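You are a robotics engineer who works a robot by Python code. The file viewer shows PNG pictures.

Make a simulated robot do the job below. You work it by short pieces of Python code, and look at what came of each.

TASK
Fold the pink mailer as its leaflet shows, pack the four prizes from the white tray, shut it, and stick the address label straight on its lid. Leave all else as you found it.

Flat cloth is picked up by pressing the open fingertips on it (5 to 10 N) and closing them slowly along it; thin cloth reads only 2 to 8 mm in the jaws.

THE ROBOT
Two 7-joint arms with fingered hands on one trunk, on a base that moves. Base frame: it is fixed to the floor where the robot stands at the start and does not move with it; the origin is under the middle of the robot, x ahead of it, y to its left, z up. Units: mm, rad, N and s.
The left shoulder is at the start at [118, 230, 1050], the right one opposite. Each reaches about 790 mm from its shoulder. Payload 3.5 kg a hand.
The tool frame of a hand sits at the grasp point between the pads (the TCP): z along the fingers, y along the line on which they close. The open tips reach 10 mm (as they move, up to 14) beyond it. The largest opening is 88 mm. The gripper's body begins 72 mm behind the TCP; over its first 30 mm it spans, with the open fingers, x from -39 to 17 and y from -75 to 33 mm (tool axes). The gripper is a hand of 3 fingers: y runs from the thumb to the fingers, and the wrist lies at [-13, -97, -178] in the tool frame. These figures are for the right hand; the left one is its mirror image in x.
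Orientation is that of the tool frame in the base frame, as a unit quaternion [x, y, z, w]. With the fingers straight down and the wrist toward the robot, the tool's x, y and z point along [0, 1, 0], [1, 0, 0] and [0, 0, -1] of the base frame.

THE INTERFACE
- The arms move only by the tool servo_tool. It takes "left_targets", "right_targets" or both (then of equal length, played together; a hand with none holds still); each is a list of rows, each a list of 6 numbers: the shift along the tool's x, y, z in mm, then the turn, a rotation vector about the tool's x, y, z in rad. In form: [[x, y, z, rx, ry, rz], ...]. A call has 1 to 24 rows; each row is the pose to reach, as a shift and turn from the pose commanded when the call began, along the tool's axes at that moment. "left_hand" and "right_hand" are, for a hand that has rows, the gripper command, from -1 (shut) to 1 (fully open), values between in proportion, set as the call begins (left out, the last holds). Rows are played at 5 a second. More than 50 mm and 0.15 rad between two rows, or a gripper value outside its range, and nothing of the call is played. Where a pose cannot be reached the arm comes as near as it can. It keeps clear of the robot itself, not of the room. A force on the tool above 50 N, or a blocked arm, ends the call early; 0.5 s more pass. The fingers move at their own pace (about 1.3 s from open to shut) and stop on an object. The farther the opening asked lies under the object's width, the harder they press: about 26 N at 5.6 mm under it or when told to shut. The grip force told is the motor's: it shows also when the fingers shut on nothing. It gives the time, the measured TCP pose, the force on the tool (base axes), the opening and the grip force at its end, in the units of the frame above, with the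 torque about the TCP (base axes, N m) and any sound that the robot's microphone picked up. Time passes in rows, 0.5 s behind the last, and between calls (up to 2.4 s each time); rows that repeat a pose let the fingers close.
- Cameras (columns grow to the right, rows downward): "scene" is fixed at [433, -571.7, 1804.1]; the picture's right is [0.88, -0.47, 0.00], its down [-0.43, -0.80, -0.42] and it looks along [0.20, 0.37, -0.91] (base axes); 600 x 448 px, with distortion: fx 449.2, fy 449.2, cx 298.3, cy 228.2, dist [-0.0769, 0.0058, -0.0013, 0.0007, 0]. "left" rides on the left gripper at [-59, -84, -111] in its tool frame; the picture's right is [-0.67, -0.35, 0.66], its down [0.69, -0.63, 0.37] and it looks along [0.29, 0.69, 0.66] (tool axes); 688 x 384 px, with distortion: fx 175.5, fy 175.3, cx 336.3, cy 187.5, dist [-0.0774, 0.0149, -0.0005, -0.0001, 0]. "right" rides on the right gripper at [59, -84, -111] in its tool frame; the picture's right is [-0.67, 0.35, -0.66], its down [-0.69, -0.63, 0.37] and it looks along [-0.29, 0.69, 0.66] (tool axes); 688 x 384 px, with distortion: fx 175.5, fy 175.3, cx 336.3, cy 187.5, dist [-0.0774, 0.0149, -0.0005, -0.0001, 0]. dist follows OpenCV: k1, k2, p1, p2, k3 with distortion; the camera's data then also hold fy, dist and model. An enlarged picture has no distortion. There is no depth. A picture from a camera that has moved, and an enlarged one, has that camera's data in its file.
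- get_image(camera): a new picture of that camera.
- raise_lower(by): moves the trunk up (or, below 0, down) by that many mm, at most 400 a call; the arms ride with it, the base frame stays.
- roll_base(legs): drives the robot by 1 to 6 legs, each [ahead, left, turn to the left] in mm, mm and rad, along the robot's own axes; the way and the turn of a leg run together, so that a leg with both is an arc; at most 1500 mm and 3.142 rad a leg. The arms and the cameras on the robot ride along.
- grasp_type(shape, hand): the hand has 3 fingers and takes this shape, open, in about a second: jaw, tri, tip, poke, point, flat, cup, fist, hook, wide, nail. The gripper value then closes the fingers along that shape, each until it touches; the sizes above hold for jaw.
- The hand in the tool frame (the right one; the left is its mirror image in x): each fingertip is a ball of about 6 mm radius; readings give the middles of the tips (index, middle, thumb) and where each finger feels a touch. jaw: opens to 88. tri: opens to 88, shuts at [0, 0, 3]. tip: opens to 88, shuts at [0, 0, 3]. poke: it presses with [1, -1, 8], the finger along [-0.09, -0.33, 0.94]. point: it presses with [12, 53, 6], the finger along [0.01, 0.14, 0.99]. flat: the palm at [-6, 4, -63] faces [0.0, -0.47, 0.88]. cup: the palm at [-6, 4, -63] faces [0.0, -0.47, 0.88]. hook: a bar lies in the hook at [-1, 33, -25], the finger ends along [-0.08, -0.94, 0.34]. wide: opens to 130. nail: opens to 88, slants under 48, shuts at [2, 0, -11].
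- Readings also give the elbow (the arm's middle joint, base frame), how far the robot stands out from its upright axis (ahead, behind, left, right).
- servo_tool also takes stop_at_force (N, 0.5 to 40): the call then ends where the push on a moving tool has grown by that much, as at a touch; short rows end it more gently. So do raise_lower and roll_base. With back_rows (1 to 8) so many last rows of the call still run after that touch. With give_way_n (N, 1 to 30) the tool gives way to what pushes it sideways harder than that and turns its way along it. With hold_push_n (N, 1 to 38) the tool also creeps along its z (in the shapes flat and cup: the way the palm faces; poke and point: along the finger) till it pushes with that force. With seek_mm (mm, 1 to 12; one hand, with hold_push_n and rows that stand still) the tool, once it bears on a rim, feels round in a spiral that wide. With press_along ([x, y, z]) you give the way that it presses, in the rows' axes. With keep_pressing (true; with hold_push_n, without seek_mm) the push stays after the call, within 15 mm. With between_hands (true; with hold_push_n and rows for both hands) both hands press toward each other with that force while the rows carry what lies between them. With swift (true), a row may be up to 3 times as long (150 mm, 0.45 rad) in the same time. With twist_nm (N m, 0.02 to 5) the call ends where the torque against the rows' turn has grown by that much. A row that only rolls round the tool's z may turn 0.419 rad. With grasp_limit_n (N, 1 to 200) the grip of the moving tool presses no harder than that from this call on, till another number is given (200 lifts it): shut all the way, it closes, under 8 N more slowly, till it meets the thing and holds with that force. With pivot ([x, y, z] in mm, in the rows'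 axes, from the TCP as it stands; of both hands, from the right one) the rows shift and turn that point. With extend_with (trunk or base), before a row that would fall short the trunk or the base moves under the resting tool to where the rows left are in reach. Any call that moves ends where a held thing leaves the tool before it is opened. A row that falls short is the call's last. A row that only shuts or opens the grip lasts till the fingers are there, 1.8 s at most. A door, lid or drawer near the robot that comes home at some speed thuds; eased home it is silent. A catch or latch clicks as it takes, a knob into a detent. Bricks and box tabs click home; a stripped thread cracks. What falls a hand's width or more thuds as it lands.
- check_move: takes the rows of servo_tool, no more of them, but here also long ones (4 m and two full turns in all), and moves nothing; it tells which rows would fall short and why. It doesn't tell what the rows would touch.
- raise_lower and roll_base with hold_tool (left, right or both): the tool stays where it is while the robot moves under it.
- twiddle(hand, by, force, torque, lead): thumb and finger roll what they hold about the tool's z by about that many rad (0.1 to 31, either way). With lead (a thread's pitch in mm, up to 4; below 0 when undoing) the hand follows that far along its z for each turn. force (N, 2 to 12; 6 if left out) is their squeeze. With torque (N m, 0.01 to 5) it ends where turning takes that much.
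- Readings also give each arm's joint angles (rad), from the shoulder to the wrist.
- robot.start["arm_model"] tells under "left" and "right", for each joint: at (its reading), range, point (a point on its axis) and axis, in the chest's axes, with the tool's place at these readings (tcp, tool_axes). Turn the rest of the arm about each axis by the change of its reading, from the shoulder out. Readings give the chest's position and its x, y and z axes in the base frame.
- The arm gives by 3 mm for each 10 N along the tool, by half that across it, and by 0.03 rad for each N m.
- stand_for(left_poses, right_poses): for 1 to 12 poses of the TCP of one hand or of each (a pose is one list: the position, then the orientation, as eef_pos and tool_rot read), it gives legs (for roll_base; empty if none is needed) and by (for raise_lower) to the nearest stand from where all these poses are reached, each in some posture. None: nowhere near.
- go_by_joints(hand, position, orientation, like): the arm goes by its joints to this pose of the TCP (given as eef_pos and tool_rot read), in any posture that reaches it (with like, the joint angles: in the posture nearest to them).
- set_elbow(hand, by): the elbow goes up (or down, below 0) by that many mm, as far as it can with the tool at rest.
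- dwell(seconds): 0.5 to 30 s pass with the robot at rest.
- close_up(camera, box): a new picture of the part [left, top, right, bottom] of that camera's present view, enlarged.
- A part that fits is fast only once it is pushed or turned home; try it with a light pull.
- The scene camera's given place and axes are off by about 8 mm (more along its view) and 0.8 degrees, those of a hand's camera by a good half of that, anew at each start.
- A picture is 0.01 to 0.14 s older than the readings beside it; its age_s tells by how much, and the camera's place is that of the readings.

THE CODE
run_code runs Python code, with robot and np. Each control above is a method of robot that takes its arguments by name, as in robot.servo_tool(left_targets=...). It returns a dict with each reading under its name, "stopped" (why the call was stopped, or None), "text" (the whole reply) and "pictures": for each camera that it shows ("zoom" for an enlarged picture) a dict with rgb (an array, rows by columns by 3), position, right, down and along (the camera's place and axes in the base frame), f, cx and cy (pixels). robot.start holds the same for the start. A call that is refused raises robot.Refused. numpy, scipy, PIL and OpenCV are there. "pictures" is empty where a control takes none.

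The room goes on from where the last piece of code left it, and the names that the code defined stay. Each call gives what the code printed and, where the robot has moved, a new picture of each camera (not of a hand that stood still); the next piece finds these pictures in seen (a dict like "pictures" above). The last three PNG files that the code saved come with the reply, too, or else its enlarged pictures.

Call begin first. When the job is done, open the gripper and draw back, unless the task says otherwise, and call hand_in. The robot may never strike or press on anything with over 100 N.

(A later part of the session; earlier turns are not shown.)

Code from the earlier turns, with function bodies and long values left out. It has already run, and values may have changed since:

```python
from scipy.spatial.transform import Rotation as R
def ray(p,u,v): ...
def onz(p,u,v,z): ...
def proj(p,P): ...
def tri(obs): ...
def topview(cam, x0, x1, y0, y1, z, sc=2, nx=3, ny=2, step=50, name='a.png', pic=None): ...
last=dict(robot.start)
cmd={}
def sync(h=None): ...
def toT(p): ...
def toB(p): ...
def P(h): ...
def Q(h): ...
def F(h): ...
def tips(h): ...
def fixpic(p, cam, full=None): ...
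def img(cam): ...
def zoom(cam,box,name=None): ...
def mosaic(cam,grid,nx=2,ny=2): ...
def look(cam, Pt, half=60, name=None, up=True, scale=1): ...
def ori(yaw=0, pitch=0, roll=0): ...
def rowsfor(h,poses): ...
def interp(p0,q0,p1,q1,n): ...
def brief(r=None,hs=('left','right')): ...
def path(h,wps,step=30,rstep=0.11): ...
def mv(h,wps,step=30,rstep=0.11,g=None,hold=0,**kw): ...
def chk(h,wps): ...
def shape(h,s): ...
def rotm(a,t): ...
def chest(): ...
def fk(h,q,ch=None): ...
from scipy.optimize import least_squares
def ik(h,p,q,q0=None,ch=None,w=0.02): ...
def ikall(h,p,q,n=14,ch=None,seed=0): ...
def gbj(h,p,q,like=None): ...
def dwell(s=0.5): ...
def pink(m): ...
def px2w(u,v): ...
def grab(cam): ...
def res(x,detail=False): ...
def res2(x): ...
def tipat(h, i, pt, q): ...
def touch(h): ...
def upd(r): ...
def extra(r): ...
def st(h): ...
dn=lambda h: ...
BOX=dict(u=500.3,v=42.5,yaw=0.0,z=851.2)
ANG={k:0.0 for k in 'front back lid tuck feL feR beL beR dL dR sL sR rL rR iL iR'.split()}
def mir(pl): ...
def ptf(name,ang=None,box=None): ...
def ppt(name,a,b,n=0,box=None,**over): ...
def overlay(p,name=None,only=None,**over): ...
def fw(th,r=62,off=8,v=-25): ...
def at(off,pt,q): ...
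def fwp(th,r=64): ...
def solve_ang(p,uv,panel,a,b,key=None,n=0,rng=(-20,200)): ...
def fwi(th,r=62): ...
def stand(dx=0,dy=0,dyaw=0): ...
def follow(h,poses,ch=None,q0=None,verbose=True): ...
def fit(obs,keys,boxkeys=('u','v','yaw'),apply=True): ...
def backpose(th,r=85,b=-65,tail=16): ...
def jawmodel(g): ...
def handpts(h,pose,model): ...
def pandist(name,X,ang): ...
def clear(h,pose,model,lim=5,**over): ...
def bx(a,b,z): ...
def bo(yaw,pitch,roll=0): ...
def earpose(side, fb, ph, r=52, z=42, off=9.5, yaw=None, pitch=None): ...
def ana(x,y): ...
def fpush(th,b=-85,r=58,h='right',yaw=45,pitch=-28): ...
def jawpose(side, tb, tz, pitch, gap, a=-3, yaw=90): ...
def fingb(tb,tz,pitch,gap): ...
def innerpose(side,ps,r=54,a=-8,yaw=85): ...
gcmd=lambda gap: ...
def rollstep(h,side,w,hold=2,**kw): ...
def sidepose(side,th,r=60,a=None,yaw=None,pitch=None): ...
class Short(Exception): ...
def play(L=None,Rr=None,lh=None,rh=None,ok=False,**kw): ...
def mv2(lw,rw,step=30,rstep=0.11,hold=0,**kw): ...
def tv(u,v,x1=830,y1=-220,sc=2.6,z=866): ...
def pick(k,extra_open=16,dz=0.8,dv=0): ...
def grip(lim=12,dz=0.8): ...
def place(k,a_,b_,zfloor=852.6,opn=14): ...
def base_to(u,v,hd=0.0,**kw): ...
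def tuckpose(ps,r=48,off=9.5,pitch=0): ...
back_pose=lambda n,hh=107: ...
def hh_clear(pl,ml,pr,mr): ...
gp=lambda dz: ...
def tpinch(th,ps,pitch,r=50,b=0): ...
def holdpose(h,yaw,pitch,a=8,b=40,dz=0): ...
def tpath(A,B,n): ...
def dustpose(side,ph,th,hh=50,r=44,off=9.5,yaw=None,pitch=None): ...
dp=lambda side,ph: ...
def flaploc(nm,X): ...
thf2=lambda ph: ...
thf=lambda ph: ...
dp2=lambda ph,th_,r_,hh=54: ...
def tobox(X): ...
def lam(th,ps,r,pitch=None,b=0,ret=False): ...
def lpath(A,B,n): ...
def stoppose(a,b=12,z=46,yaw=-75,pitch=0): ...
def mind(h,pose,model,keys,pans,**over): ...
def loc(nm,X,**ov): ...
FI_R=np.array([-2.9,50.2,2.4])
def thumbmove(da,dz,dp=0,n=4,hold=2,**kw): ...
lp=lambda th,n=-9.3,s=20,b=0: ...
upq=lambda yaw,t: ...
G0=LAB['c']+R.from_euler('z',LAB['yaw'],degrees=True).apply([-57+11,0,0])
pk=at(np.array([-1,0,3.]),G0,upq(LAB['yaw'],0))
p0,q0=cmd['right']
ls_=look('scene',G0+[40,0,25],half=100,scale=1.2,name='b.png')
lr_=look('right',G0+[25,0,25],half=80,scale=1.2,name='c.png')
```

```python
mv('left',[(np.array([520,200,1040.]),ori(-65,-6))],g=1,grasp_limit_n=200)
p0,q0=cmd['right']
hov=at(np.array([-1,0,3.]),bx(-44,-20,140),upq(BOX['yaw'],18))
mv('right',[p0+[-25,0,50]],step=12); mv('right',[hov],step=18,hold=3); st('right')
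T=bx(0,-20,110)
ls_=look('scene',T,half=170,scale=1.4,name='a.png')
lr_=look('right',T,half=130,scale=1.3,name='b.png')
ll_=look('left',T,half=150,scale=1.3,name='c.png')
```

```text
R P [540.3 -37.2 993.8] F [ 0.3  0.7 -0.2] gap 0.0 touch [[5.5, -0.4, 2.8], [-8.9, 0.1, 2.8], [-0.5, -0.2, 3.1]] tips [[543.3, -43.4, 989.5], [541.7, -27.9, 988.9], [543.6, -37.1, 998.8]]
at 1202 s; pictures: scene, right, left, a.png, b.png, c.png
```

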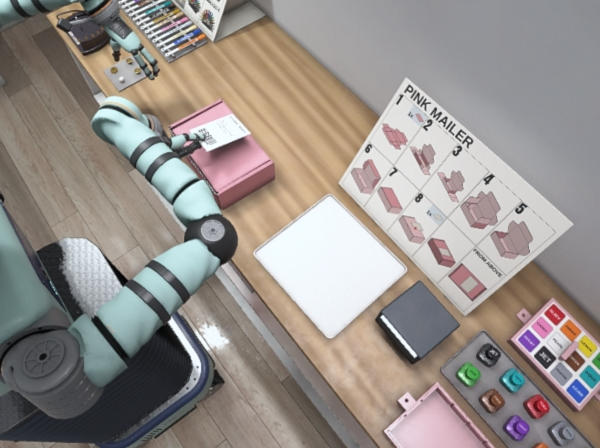

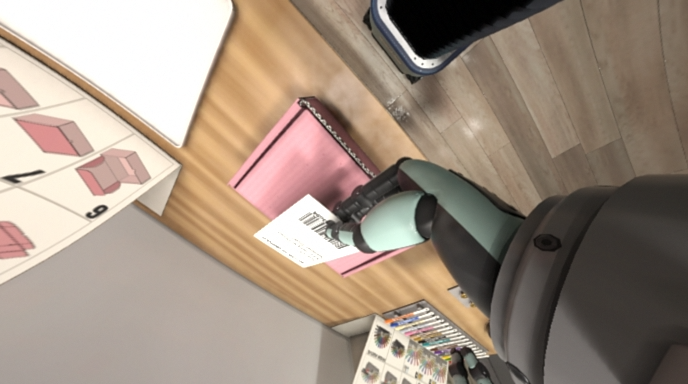

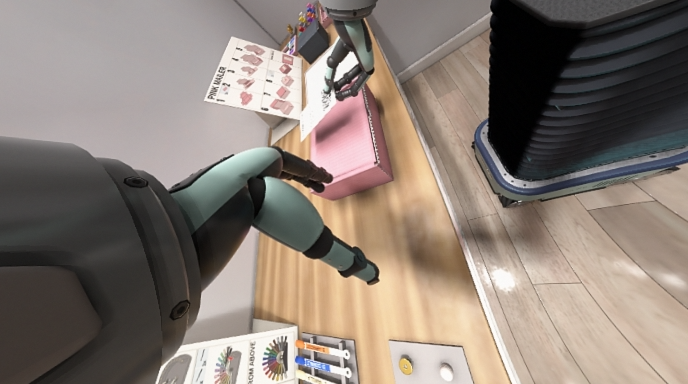

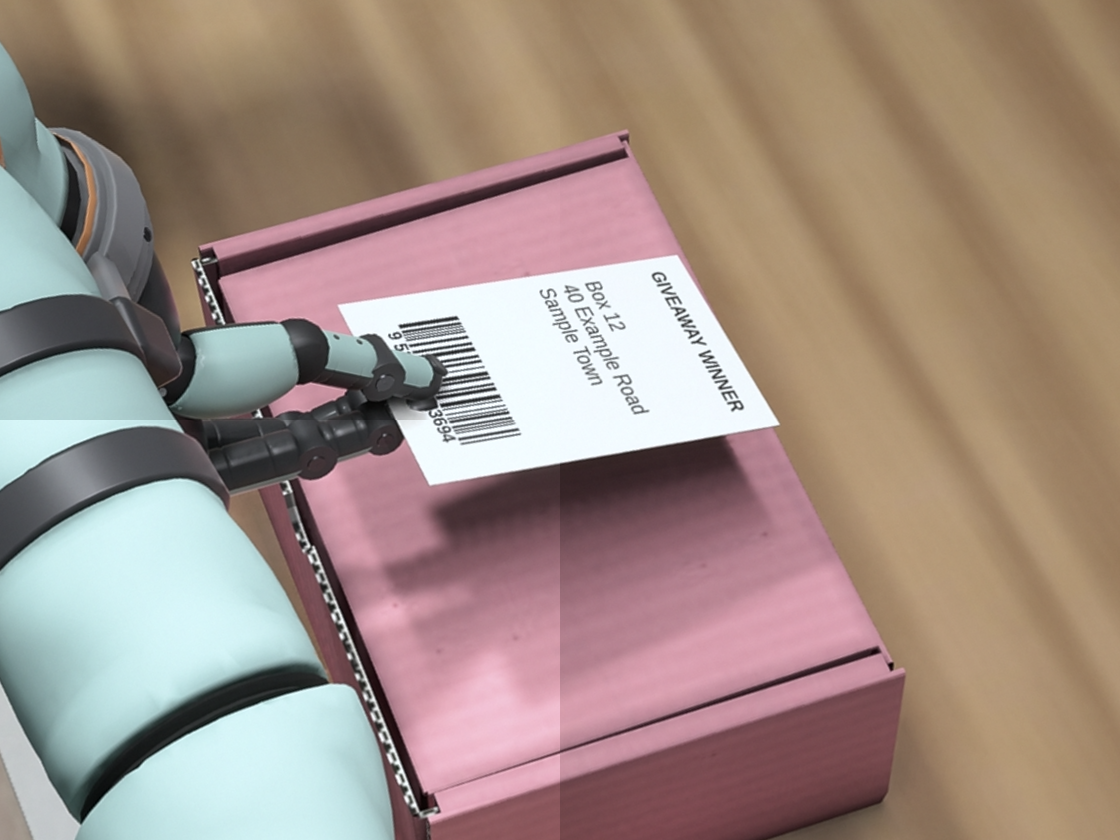

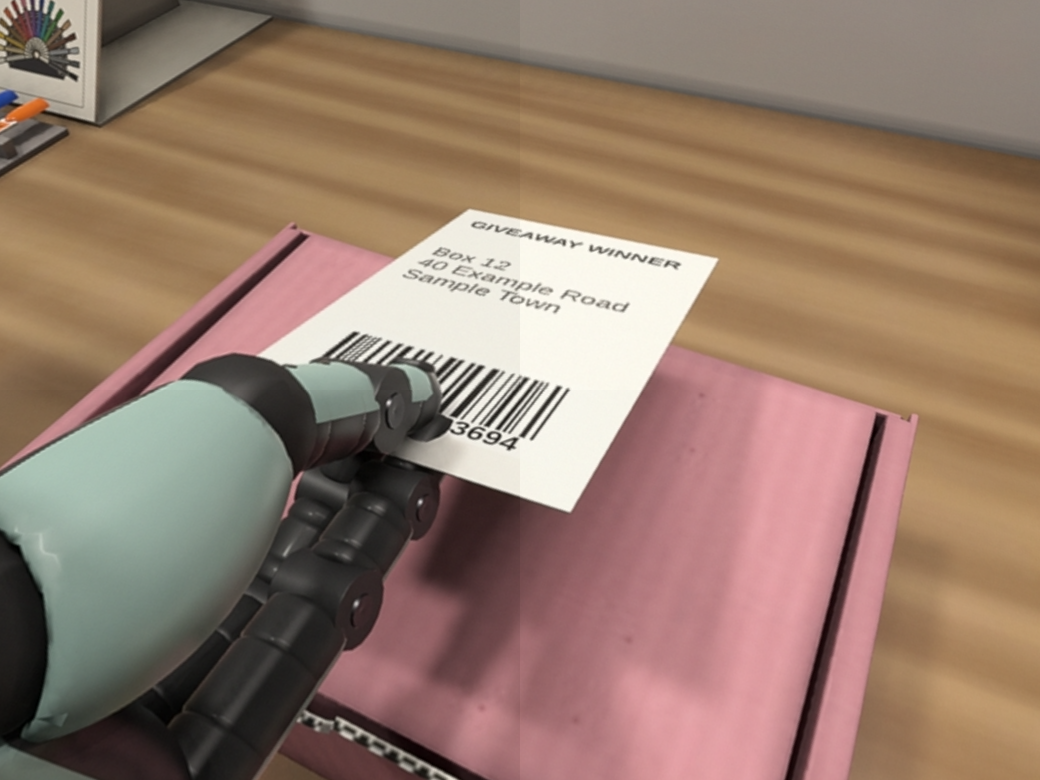

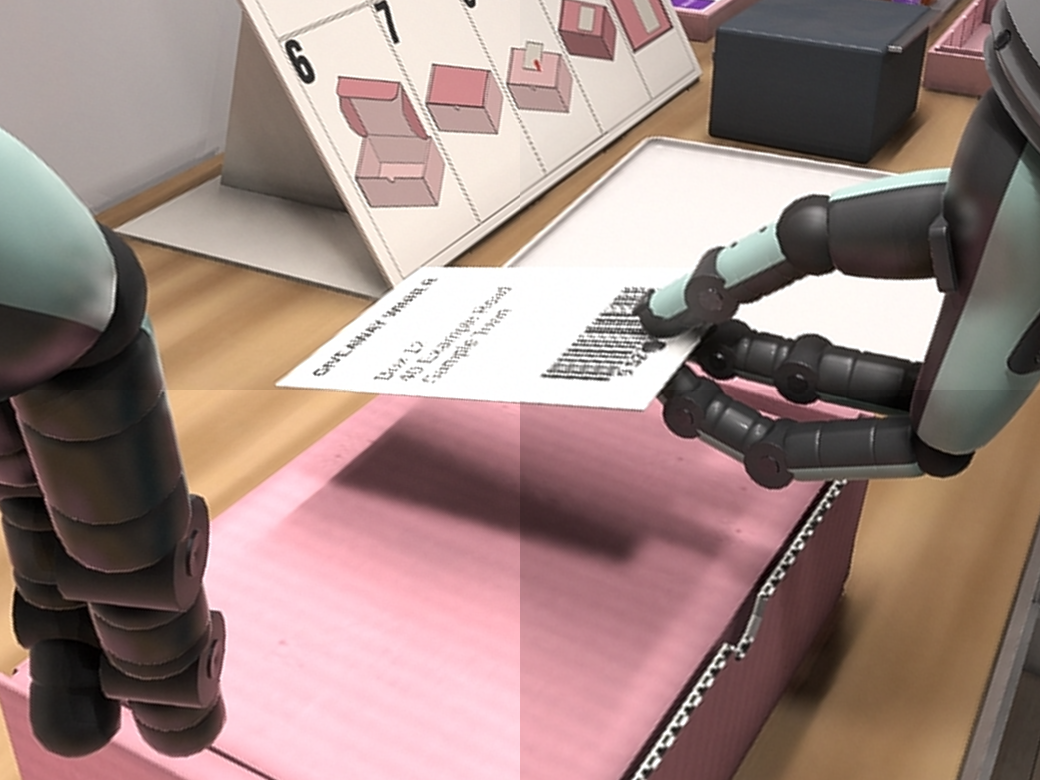

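```python
LCN={'FL':(-57,38),'BL':(57,38),'BR':(57,-38),'FR':(-57,-38)}
def fitlabel(obs,x0):
    rays=[ray(p,*px) for p,px,k in obs]
    def f(x):
        Rm=R.from_euler('ZYX',x[3:],degrees=True)
        return np.concatenate([np.cross(x[:3]+Rm.apply([*LCN[k],0])-r_[0],r_[1]) for (p,px,k),r_ in zip(obs,rays)])
    s=least_squares(f,x0); print('label',s.x.round(2),'res',np.linalg.norm(s.fun.reshape(-1,3),axis=1).round(1)); return s.x
xl=fitlabel([(ls_,(338,305),'FL'),(ls_,(678,255),'BL'),(ls_,(779,425),'BR'),(ls_,(429,484),'FR'),(lr_,(469,209),'BL'),(lr_,(718,259),'BR'),(lr_,(570,513),'FR'),(ll_,(275,385),'BL'),(ll_,(643,410),'FL'),(ll_,(426,266),'BR')],[585,-40,985,-3,11,0])
for nm,a_,b_ in [('sL back',(627,130),(292,223)),('sR back',(905,670),(918,415)),('lidBL',(626,155),(307,235)),('lidBR',(877,647),(876,413))]:
    X,e=tri([ray(ls_,*a_),ray(lr_,*b_)]); print(nm,X.round(1),tobox(X).round(1),np.round(e,1))
zt=928.3
Cs=np.array([onz(ls_,*p,zt) for p in [(199,246),(627,130),(905,670),(430,815)]]); print(Cs.round(1),Cs.mean(0).round(1))
print('yaw by sides',np.degrees(np.arctan2(*(Cs[1]+Cs[2]-Cs[0]-Cs[3])[1::-1])).round(2),'by back',(np.degrees(np.arctan2(*(Cs[1]+Cs[0]-Cs[2]-Cs[3])[1::-1]))-90).round(2))
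topview('scene',490,690,-160,120,926,sc=4,nx=2,ny=2,step=0,name='a.png');
```

```text
label [587.13 -36.8  984.84  -1.33  12.84  -3.51] res [0.7 0.6 0.4 0.9 0.8 1.  0.6 0.5 0.7 2. ]
sL back [666.7  90.8 926.3] [ 72.2 115.7  74. ] [0. 0.]
sR back [ 656.3 -142.   926.1] [  75.4 -117.4   73.8] [0.2 0.2]
lidBL [661.7  80.3 926.7] [ 67.8 104.9  74.4] [0.1 0.1]
lidBR [ 652.8 -130.5  925.2] [  71.2 -106.1   72.9] [0.5 0.5]
[[ 515.7   96.5  928.3]
 [ 665.9   89.1  928.3]
 [ 655.3 -143.5  928.3]
 [ 505.8 -135.1  928.3]] [585.7 -23.2 928.3]
yaw by sides -3.01 by back -2.52
at 1202 s; pictures: a.png
```

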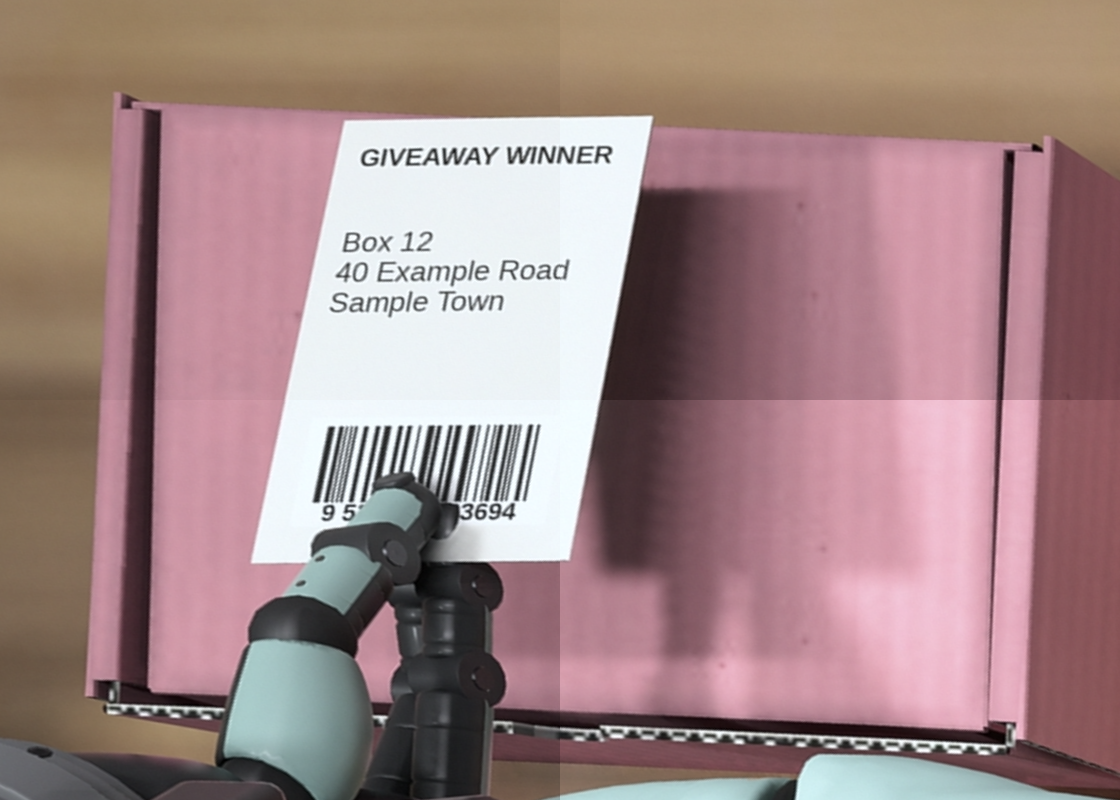

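```python
BOX.update(u=585.8,v=-22.7,yaw=-2.67); ANG.update(back=91,lid=91.7,tuck=84,front=87.5,dL=90,dR=90)
X,e=tri([ray(ls_,317,461),ray(lr_,360,607)]); PIP=Q('right').inv().apply(X-P('right')); print('PIP tool',PIP.round(1),e)
def grabrel(xl):
    Rl=R.from_euler('ZYX',xl[3:],degrees=True); return Q('right').inv().apply(xl[:3]-P('right')), Q('right').inv()*Rl
REL=grabrel(xl)
FAR=np.array([642.7,-45.6,925.8])
def labpose(dz,tilt=17.5,d=(0,0),dyaw=0):
    Rl=R.from_euler('ZYX',[BOX['yaw']+dyaw,tilt,0],degrees=True); c=FAR+[d[0],d[1],dz]-Rl.apply([57,0,0])
    q=Rl*REL[1].inv(); return (c-q.apply(REL[0]),q)
ps=labpose(0); print(ps[0].round(1),'PIP',tobox(ps[0]+ps[1].apply(PIP)).round(1),clear('right',ps,jawmodel(6),12))
mv('right',[labpose(22)],step=8,rstep=0.04); mv('right',[labpose(6)],step=3,hold=4,stop_at_force=3); st('right')
T=bx(0,-20,90)
ls_=look('scene',T,half=150,scale=1.4,name='a.png')
lr_=look('right',T,half=130,scale=1.3,name='b.png')
ll_=look('left',T,half=130,scale=1.3,name='c.png')
```

```text
PIP tool [ 11.3  13.5 -29.4] [0.17589793184557695, 0.17589793184575597]
[542.4 -42.3 955.6] PIP [-75.3 -31.1 101.8] ['mid-front:7', 'mid2-front:7', 'mid2-lid:12', 'idx-front:6', 'idx2-front:6', 'idx2-lid:11']
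R P [540.3 -44.4 959.7] F [ 1.   0.  -0.2] gap 0.0 touch [[4.4, -1.4, 2.6], [-8.2, 0.3, 3.0], [-0.1, -1.1, 3.5]] tips [[542.7, -50.4, 954.8], [541.7, -34.6, 954.7], [544.6, -44.4, 964.4]]
at 1205 s; pictures: scene, right, a.png, b.png, c.png
```

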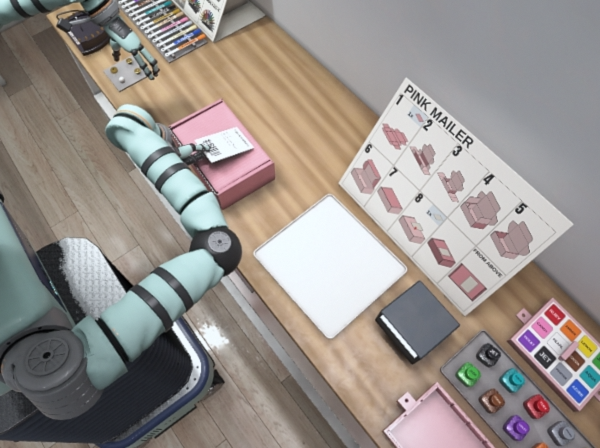

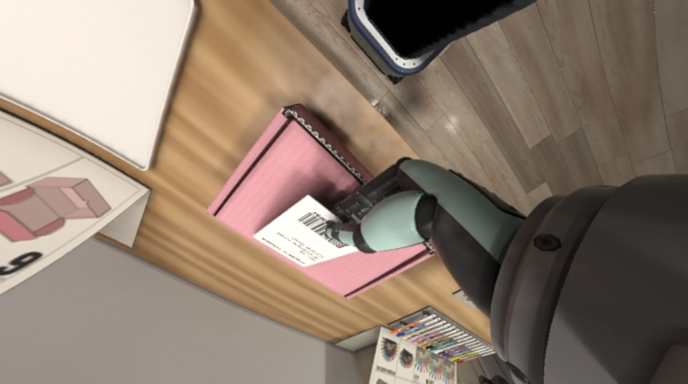

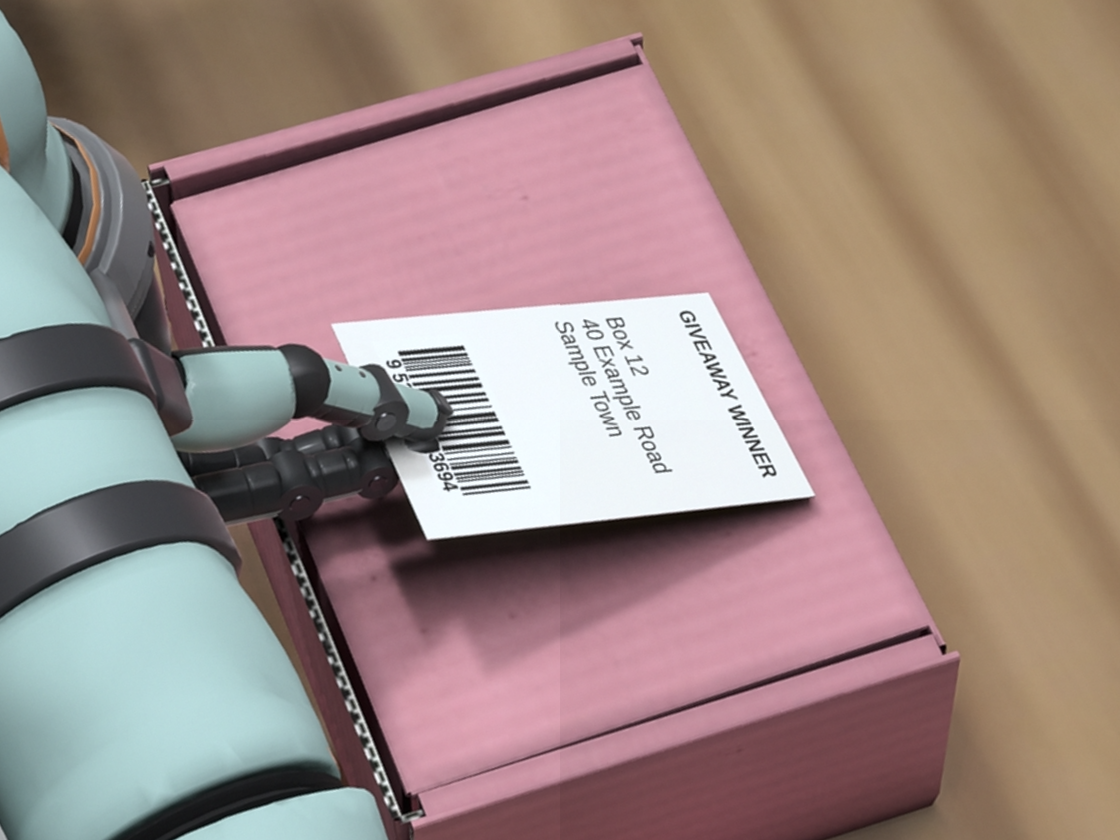

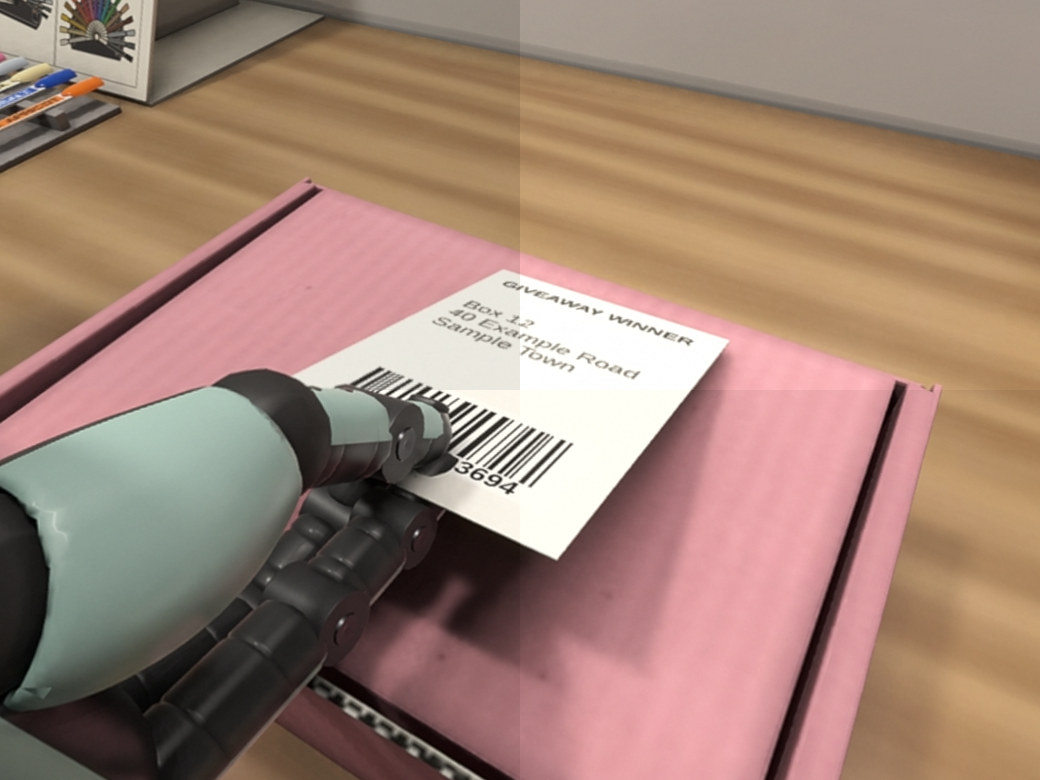

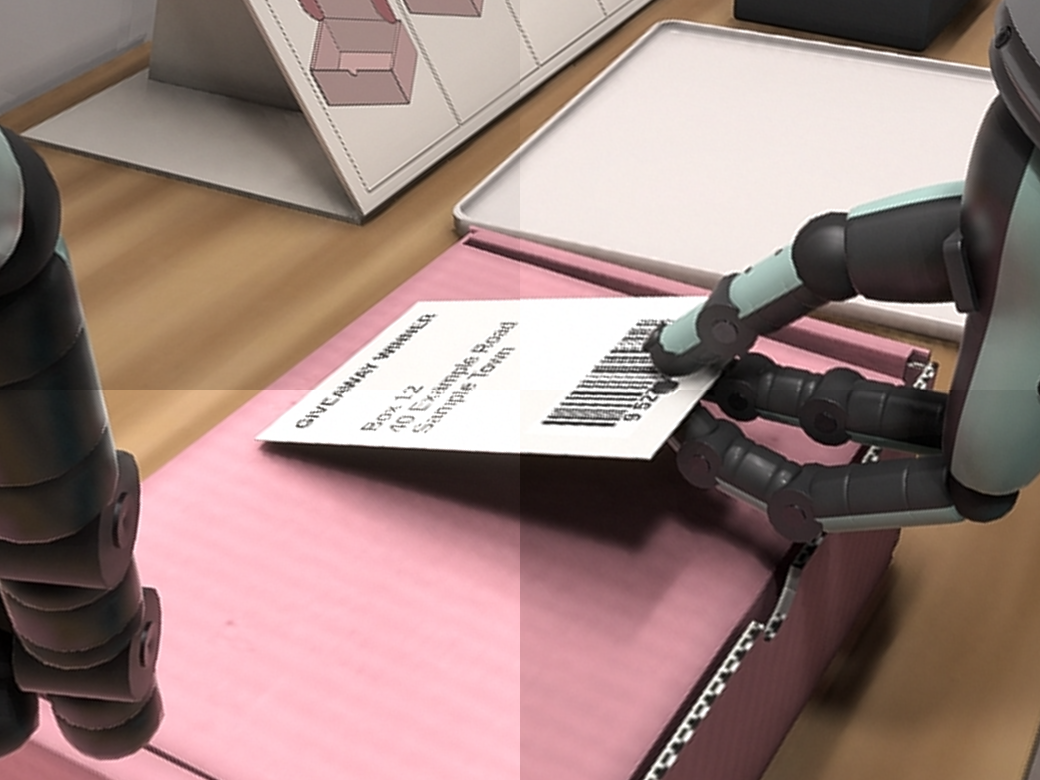

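```python
xl=fitlabel([(ls_,(332,323),'FL'),(ls_,(709,293),'BL'),(ls_,(815,497),'BR'),(ls_,(427,540),'FR'),(lr_,(503,269),'BL'),(lr_,(730,340),'BR'),(lr_,(558,560),'FR'),(ll_,(254,439),'BL'),(ll_,(651,459),'FL'),(ll_,(417,302),'BR')],[585,-40,950,-3,17,0])
Rl=R.from_euler('ZYX',xl[3:],degrees=True); print('far',(xl[:3]+Rl.apply([57,0,0])).round(1),FAR)
BLp=onz(ls_,709,293,929.5); BRp=onz(ls_,815,497,929.5); print(BLp,BRp,np.degrees(np.arctan2(*(BLp-BRp)[1::-1]))-90)
a_=onz(ls_,640,33,926.3); b_=onz(ls_,960,653,926.3); print(np.degrees(np.arctan2(*(a_-b_)[1::-1]))-90)
# left-hand pin: open jaw, fingertips near the far edge
FI_L=FI_R*[-1,1,1]
def pinpose(a,b,dz,yaw=-60,pitch=-8): 
    zs=921.5+(a+54)*0.038
    X=bx(a,b,0); X[2]=zs+6.3+dz; return at(FI_L,X,bo(yaw,pitch))
for yaw in (-50,-60,-70):
    pp=pinpose(46,-20,2,yaw); x,e=ik('left',*pp); print(yaw,round(e,3),x.round(2),clear('left',pp,jawmodel(88),8),hh_clear(pp,jawmodel(88),cmd['right'],jawmodel(0)),tobox(pp[0]+pp[1].apply([0,-50,1])).round())
```

```text
label [587.51 -43.6  947.16  -2.38  16.99  -1.22] res [1.1 1.4 1.3 1.  1.5 1.6 1.8 0.8 1.2 0.8]
far [642.  -45.9 930.5] [642.7 -45.6 925.8]
[644.01  -9.09 929.5 ] [641.6  -84.08 929.5 ] -1.8421865762135212
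-2.4733594233903915
-50 0.0 [ 1.43  0.94 -1.07  1.59  1.88 -1.35  0.39] ['mid2-lid:-0', 'idx2-lid:0'] (np.float64(11.6), 'cam', 'wrist') [-20.  54.  97.]
-60 0.0 [ 1.44  0.92 -1.06  1.49  2.01 -1.38  0.13] ['mid2-lid:-1', 'idx2-lid:0'] (np.float64(33.2), 'cam', 'wrist') [-6. 64. 97.]
-70 0.0 [ 1.45  0.88 -1.05  1.38  2.14 -1.44 -0.11] ['mid2-lid:-1', 'idx2-lid:0'] (np.float64(56.5), 'cam', 'wrist') [ 9. 72. 97.]
at 1205 s; pictures: none, as the robot has not moved
```

```python
REL=grabrel(xl)
mv('left',[pinpose(40,60,70,-66),pinpose(49,-20,30,-66)],step=20); st('left')
sync('right'); mv('right',[labpose(-0.5,tilt=17,dyaw=-0.15)],step=1.5,hold=5,stop_at_force=3); st('right')
T=bx(0,-20,90)
ls_=look('scene',T,half=150,scale=1.4,name='a.png')
lr_=look('right',T,half=130,scale=1.3,name='b.png')
ll_=look('left',T,half=130,scale=1.3,name='c.png')
```

```text
L P [616.2   0.3 973.6] F [ 0.6 -0.2  0.1] gap 83.3 touch None tips [[629.9, -46.5, 965.3], [642.1, -42.5, 963.5], [597.9, 46.7, 979.3]]
R P [542.3 -40.9 956.2] F [ 0.6 -0.2 -0.8] gap 0.0 touch [[4.5, -1.2, 2.7], [-9.4, 0.0, 2.9], [1.2, -1.3, 3.0]] tips [[544.6, -46.9, 951.2], [544.0, -31.1, 951.4], [546.6, -41.0, 961.0]]
at 1210 s; pictures: scene, right, left, a.png, b.png, c.png
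```

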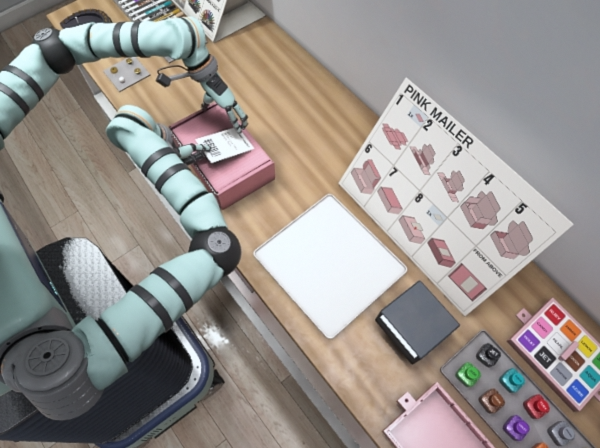

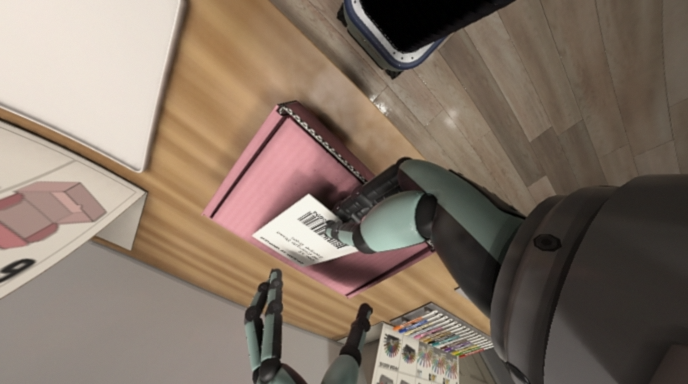

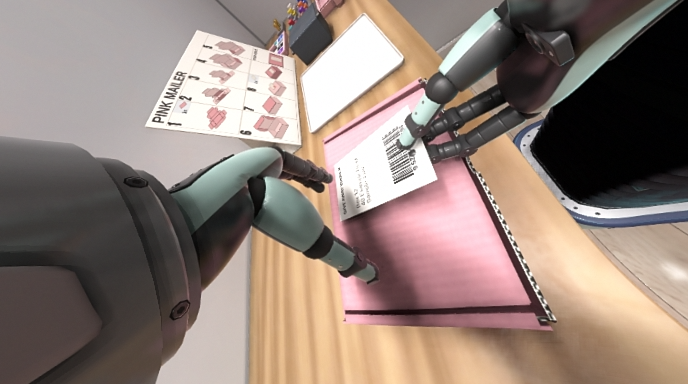

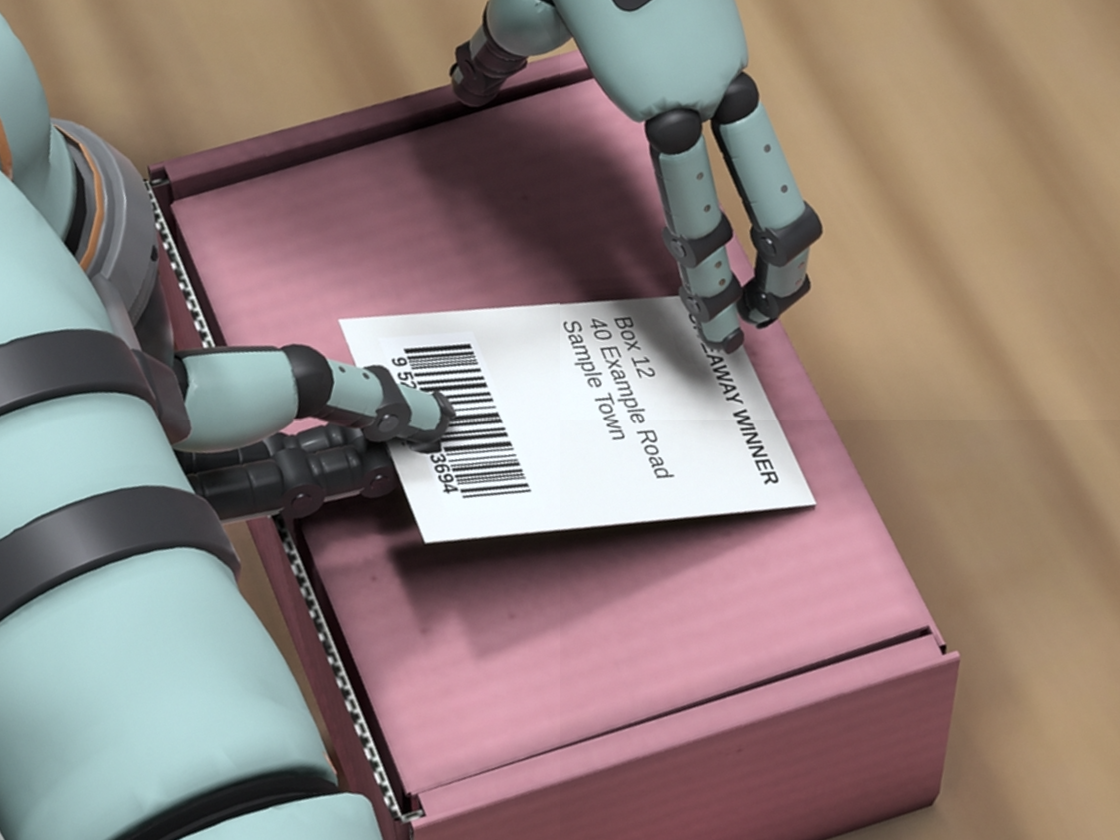

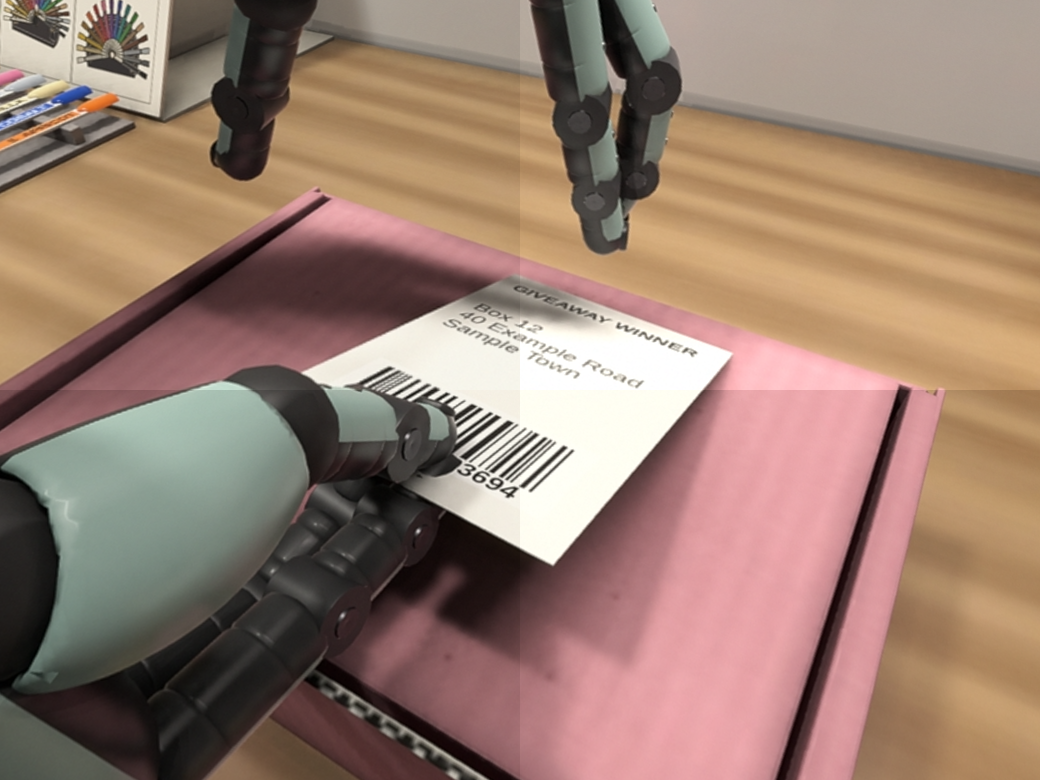

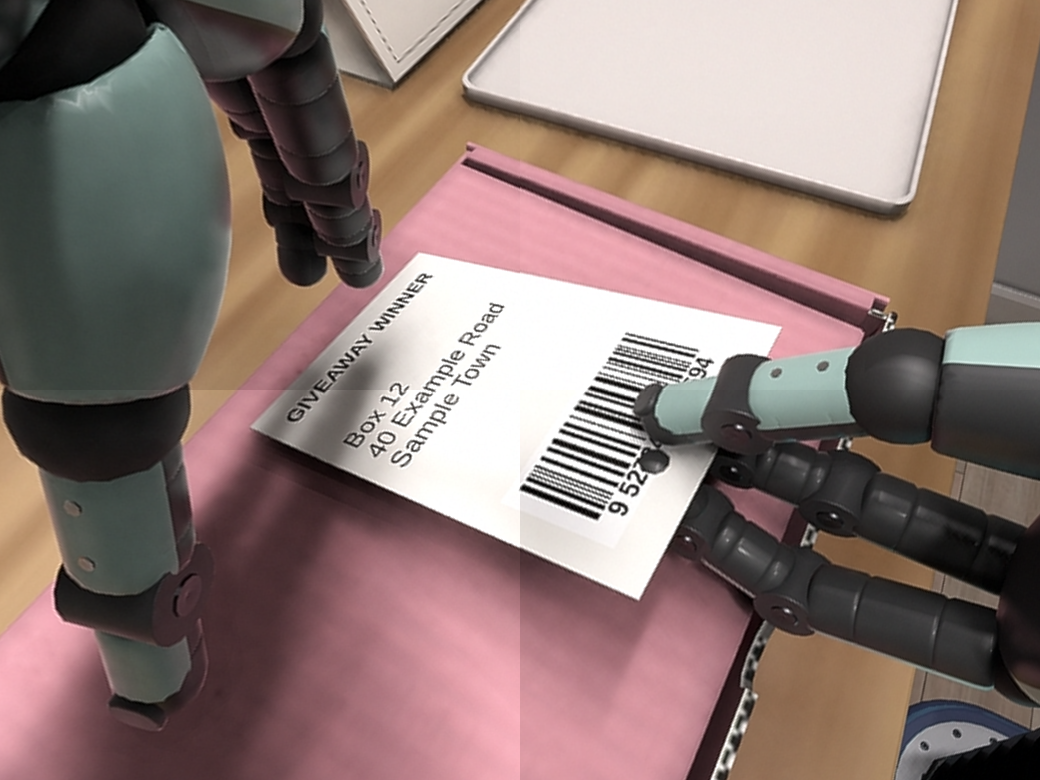

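```python
xl=fitlabel([(ls_,(339,319),'FL'),(ls_,(816,505),'BR'),(ls_,(425,542),'FR'),(lr_,(510,277),'BL'),(lr_,(733,353),'BR'),(lr_,(554,565),'FR'),(ll_,(250,427),'BL'),(ll_,(640,600),'FL'),(ll_,(418,253),'BR'),(ll_,(782,327),'FR')],[585,-40,945,-3,17,0])
Rl=R.from_euler('ZYX',xl[3:],degrees=True); print('far',(xl[:3]+Rl.apply([57,0,0])).round(1),FAR)
print([ (xl[:3]+Rl.apply([*LCN[k],0])).round(1) for k in ('BL','BR')])
# box as seen from the same two hand cameras
for nm,obs in [('sR back',[(ls_,(960,653)),(lr_,(945,390)),(ll_,(469,143))]),('sL back',[(lr_,(318,186))])]:
    if len(obs)>1: print(nm,tri([ray(p,*px) for p,px in obs]))
a_=onz(lr_,318,186,926.3); b_=onz(lr_,945,390,926.3); print('right cam box yaw',np.degrees(np.arctan2(*(a_-b_)[1::-1]))-90)
zz=(xl[:3]+Rl.apply([57,0,0]))[2]
a_=onz(lr_,510,277,zz); b_=onz(lr_,733,353,zz); print('right cam label yaw',np.degrees(np.arctan2(*(a_-b_)[1::-1]))-90)
print(labpose(-0.5,tilt=17,dyaw=-0.15)[0],P('right'),(labpose(-0.5,tilt=17,dyaw=-0.15)[1]*Q('right').inv()).as_rotvec(degrees=True))
```

```text
label [590.11 -42.27 943.13  -3.72  16.57   0.42] res [0.3 0.9 0.4 1.4 0.4 0.3 0.7 0.2 0.4 0.2]
far [644.6 -45.8 926.9] [642.7 -45.6 925.8]
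[array([647.2,  -7.9, 927.1]), array([642.1, -83.7, 926.6])]
sR back (array([ 656.9 , -141.42,  924.68]), [0.09203133290333025, 0.13649422681935455, 0.21759855109554735])
right cam box yaw -2.841354131225714
right cam label yaw -2.7629410035914077
[541.02 -43.28 954.46] [542.3  -40.85 956.2 ] [0.15 0.46 0.55]
at 1210 s; pictures: none, as the robot has not moved
```

```python
mv('left',[pinpose(50,-20,13,-66)],step=6,hold=2); st('left')
for k in range(8):
    p0,q0=cmd['left']; r=mv('left',[p0+[0,0,-2]],step=1,hold=3); print(tips('left')[:2].round(1).tolist(),F('left').round(1),F('right').round(1),touch('left'))
    if F('left')[2]>1.6: break
T=bx(0,-20,90)
lr_=look('right',T,half=130,scale=1.3,name='b.png')
ll_=look('left',T,half=130,scale=1.3,name='c.png')
```

```text
L P [613.3   0.8 953.7] F [0.1 0.3 0.5] gap 83.3 touch None tips [[627.0, -46.0, 945.5], [639.2, -42.0, 943.7], [594.9, 47.2, 959.3]]
[[627.3, -47.5, 944.3], [639.4, -43.5, 942.5]] [ 0.7 -0.5  0.6] [-1.2  0.1 -0.3] None
[[626.3, -46.9, 940.4], [638.5, -42.9, 938.6]] [-0.3 -0.9 -1. ] [ 0.   0.2 -0.2] None
[[627.6, -45.4, 937.8], [639.8, -41.4, 936.0]] [ 0.2 -0.7  0.8] [-0.5  0.6  0.4] None
[[628.2, -45.9, 935.7], [640.5, -41.7, 933.7]] [-1.   0.4  0.9] [ 0.7 -0.8  0. ] [[-6.0, 50.1, 6.8], None, None]
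[[627.4, -45.1, 936.1], [640.0, -41.5, 934.6]] [ 0.5 -0.6  1.5] [ 0.1 -0.5  0.5] [[-6.4, 49.1, 5.9], None, None]
[[625.4, -45.9, 934.5], [638.3, -41.1, 933.8]] [0.6 2.1 6.6] [ 0.1 -0.2 -0.7] [[-6.9, 50.8, 6.5], [5.7, 53.3, 9.1], None]
at 1219 s; pictures: scene, left, b.png, c.png
```

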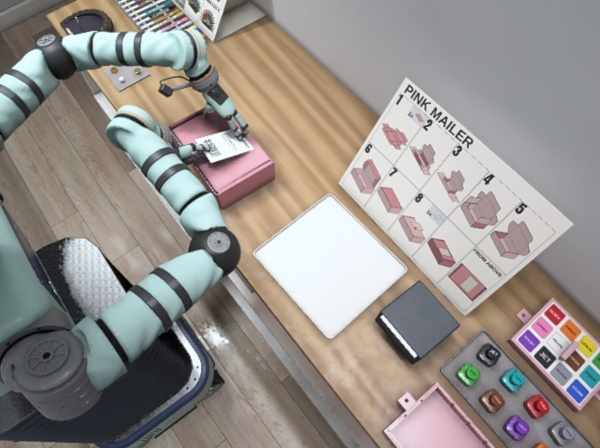

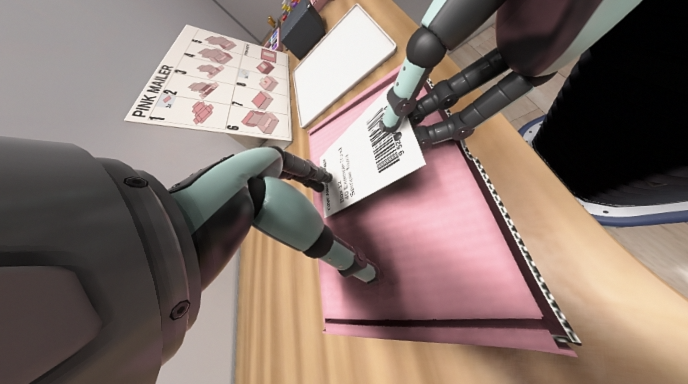

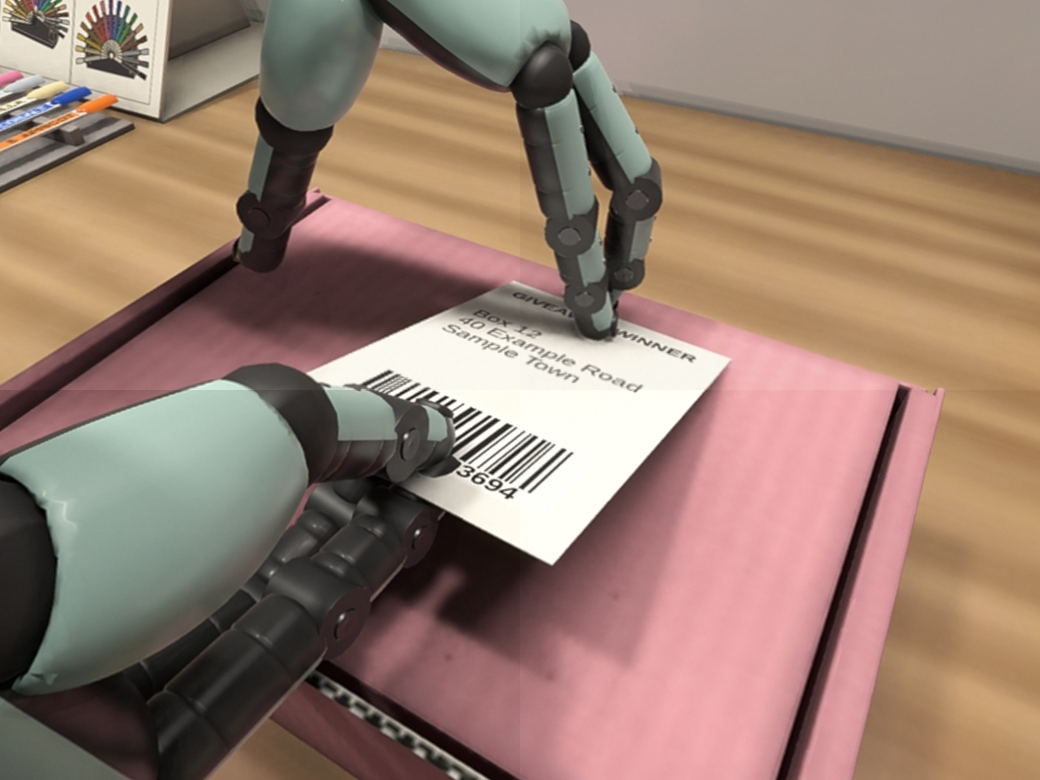

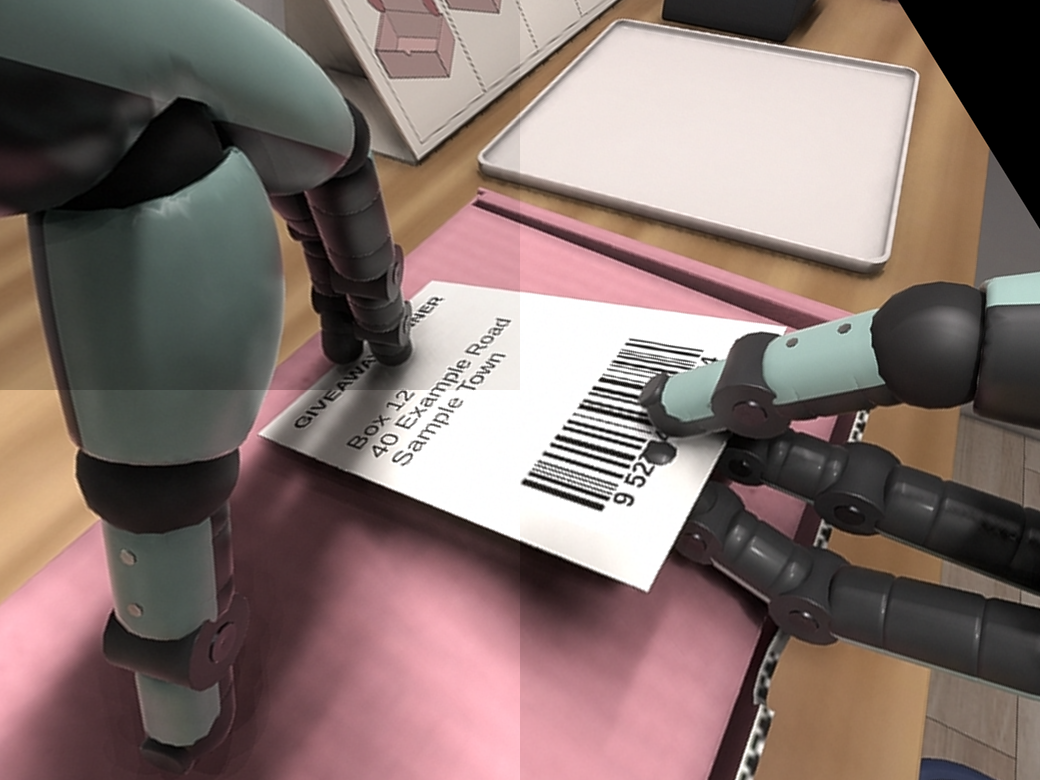

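```python
sync('right'); p0,q0=cmd['right']
mv('right',[p0+[0,0,2]],g=gcmd(9),hold=5); st('right'); st('left')
T=bx(0,-20,85)
ll_=look('left',T,half=130,scale=1.0,name='a.png')
p0,q0=cmd['right']; back=R.from_euler('z',BOX['yaw'],degrees=True).apply([-1,0,0])
mv('right',[p0+back*14+[0,0,0],p0+back*32+[0,0,1]],step=3,hold=3); st('right'); st('left')
lr_=look('right',T,half=130,scale=1.3,name='b.png')
ll_=look('left',T,half=130,scale=1.3,name='c.png')
```

```text
R P [542.1 -40.1 958.7] F [-0.7 -0.4  0.3] gap 6.6 touch [None, [-8.5, 4.0, 2.8], None] tips [[541.9, -45.0, 948.6], [543.4, -30.3, 948.1], [547.3, -42.6, 967.3]]
L P [612.8   1.4 943.5] F [ 0.7 -0.4  6.4] gap 87.1 touch [[-6.2, 48.4, 5.5], [6.7, 53.7, 9.2], None] tips [[626.0, -45.4, 935.7], [638.4, -41.7, 933.8], [594.8, 48.2, 949.8]]
R P [510.1 -39.9 959.1] F [-0.7  0.4  0.7] gap 9.4 touch None tips [[508.8, -43.9, 947.8], [510.2, -30.1, 949.7], [517.1, -41.9, 967.6]]
L P [613.9   1.7 941.9] F [-0.2 -0.7  3.5] gap 87.4 touch [None, [9.6, 51.2, 9.8], None] tips [[627.0, -45.1, 933.9], [639.4, -41.4, 932.0], [596.1, 48.6, 948.5]]
at 1223 s; pictures: scene, right, a.png, b.png, c.png
```

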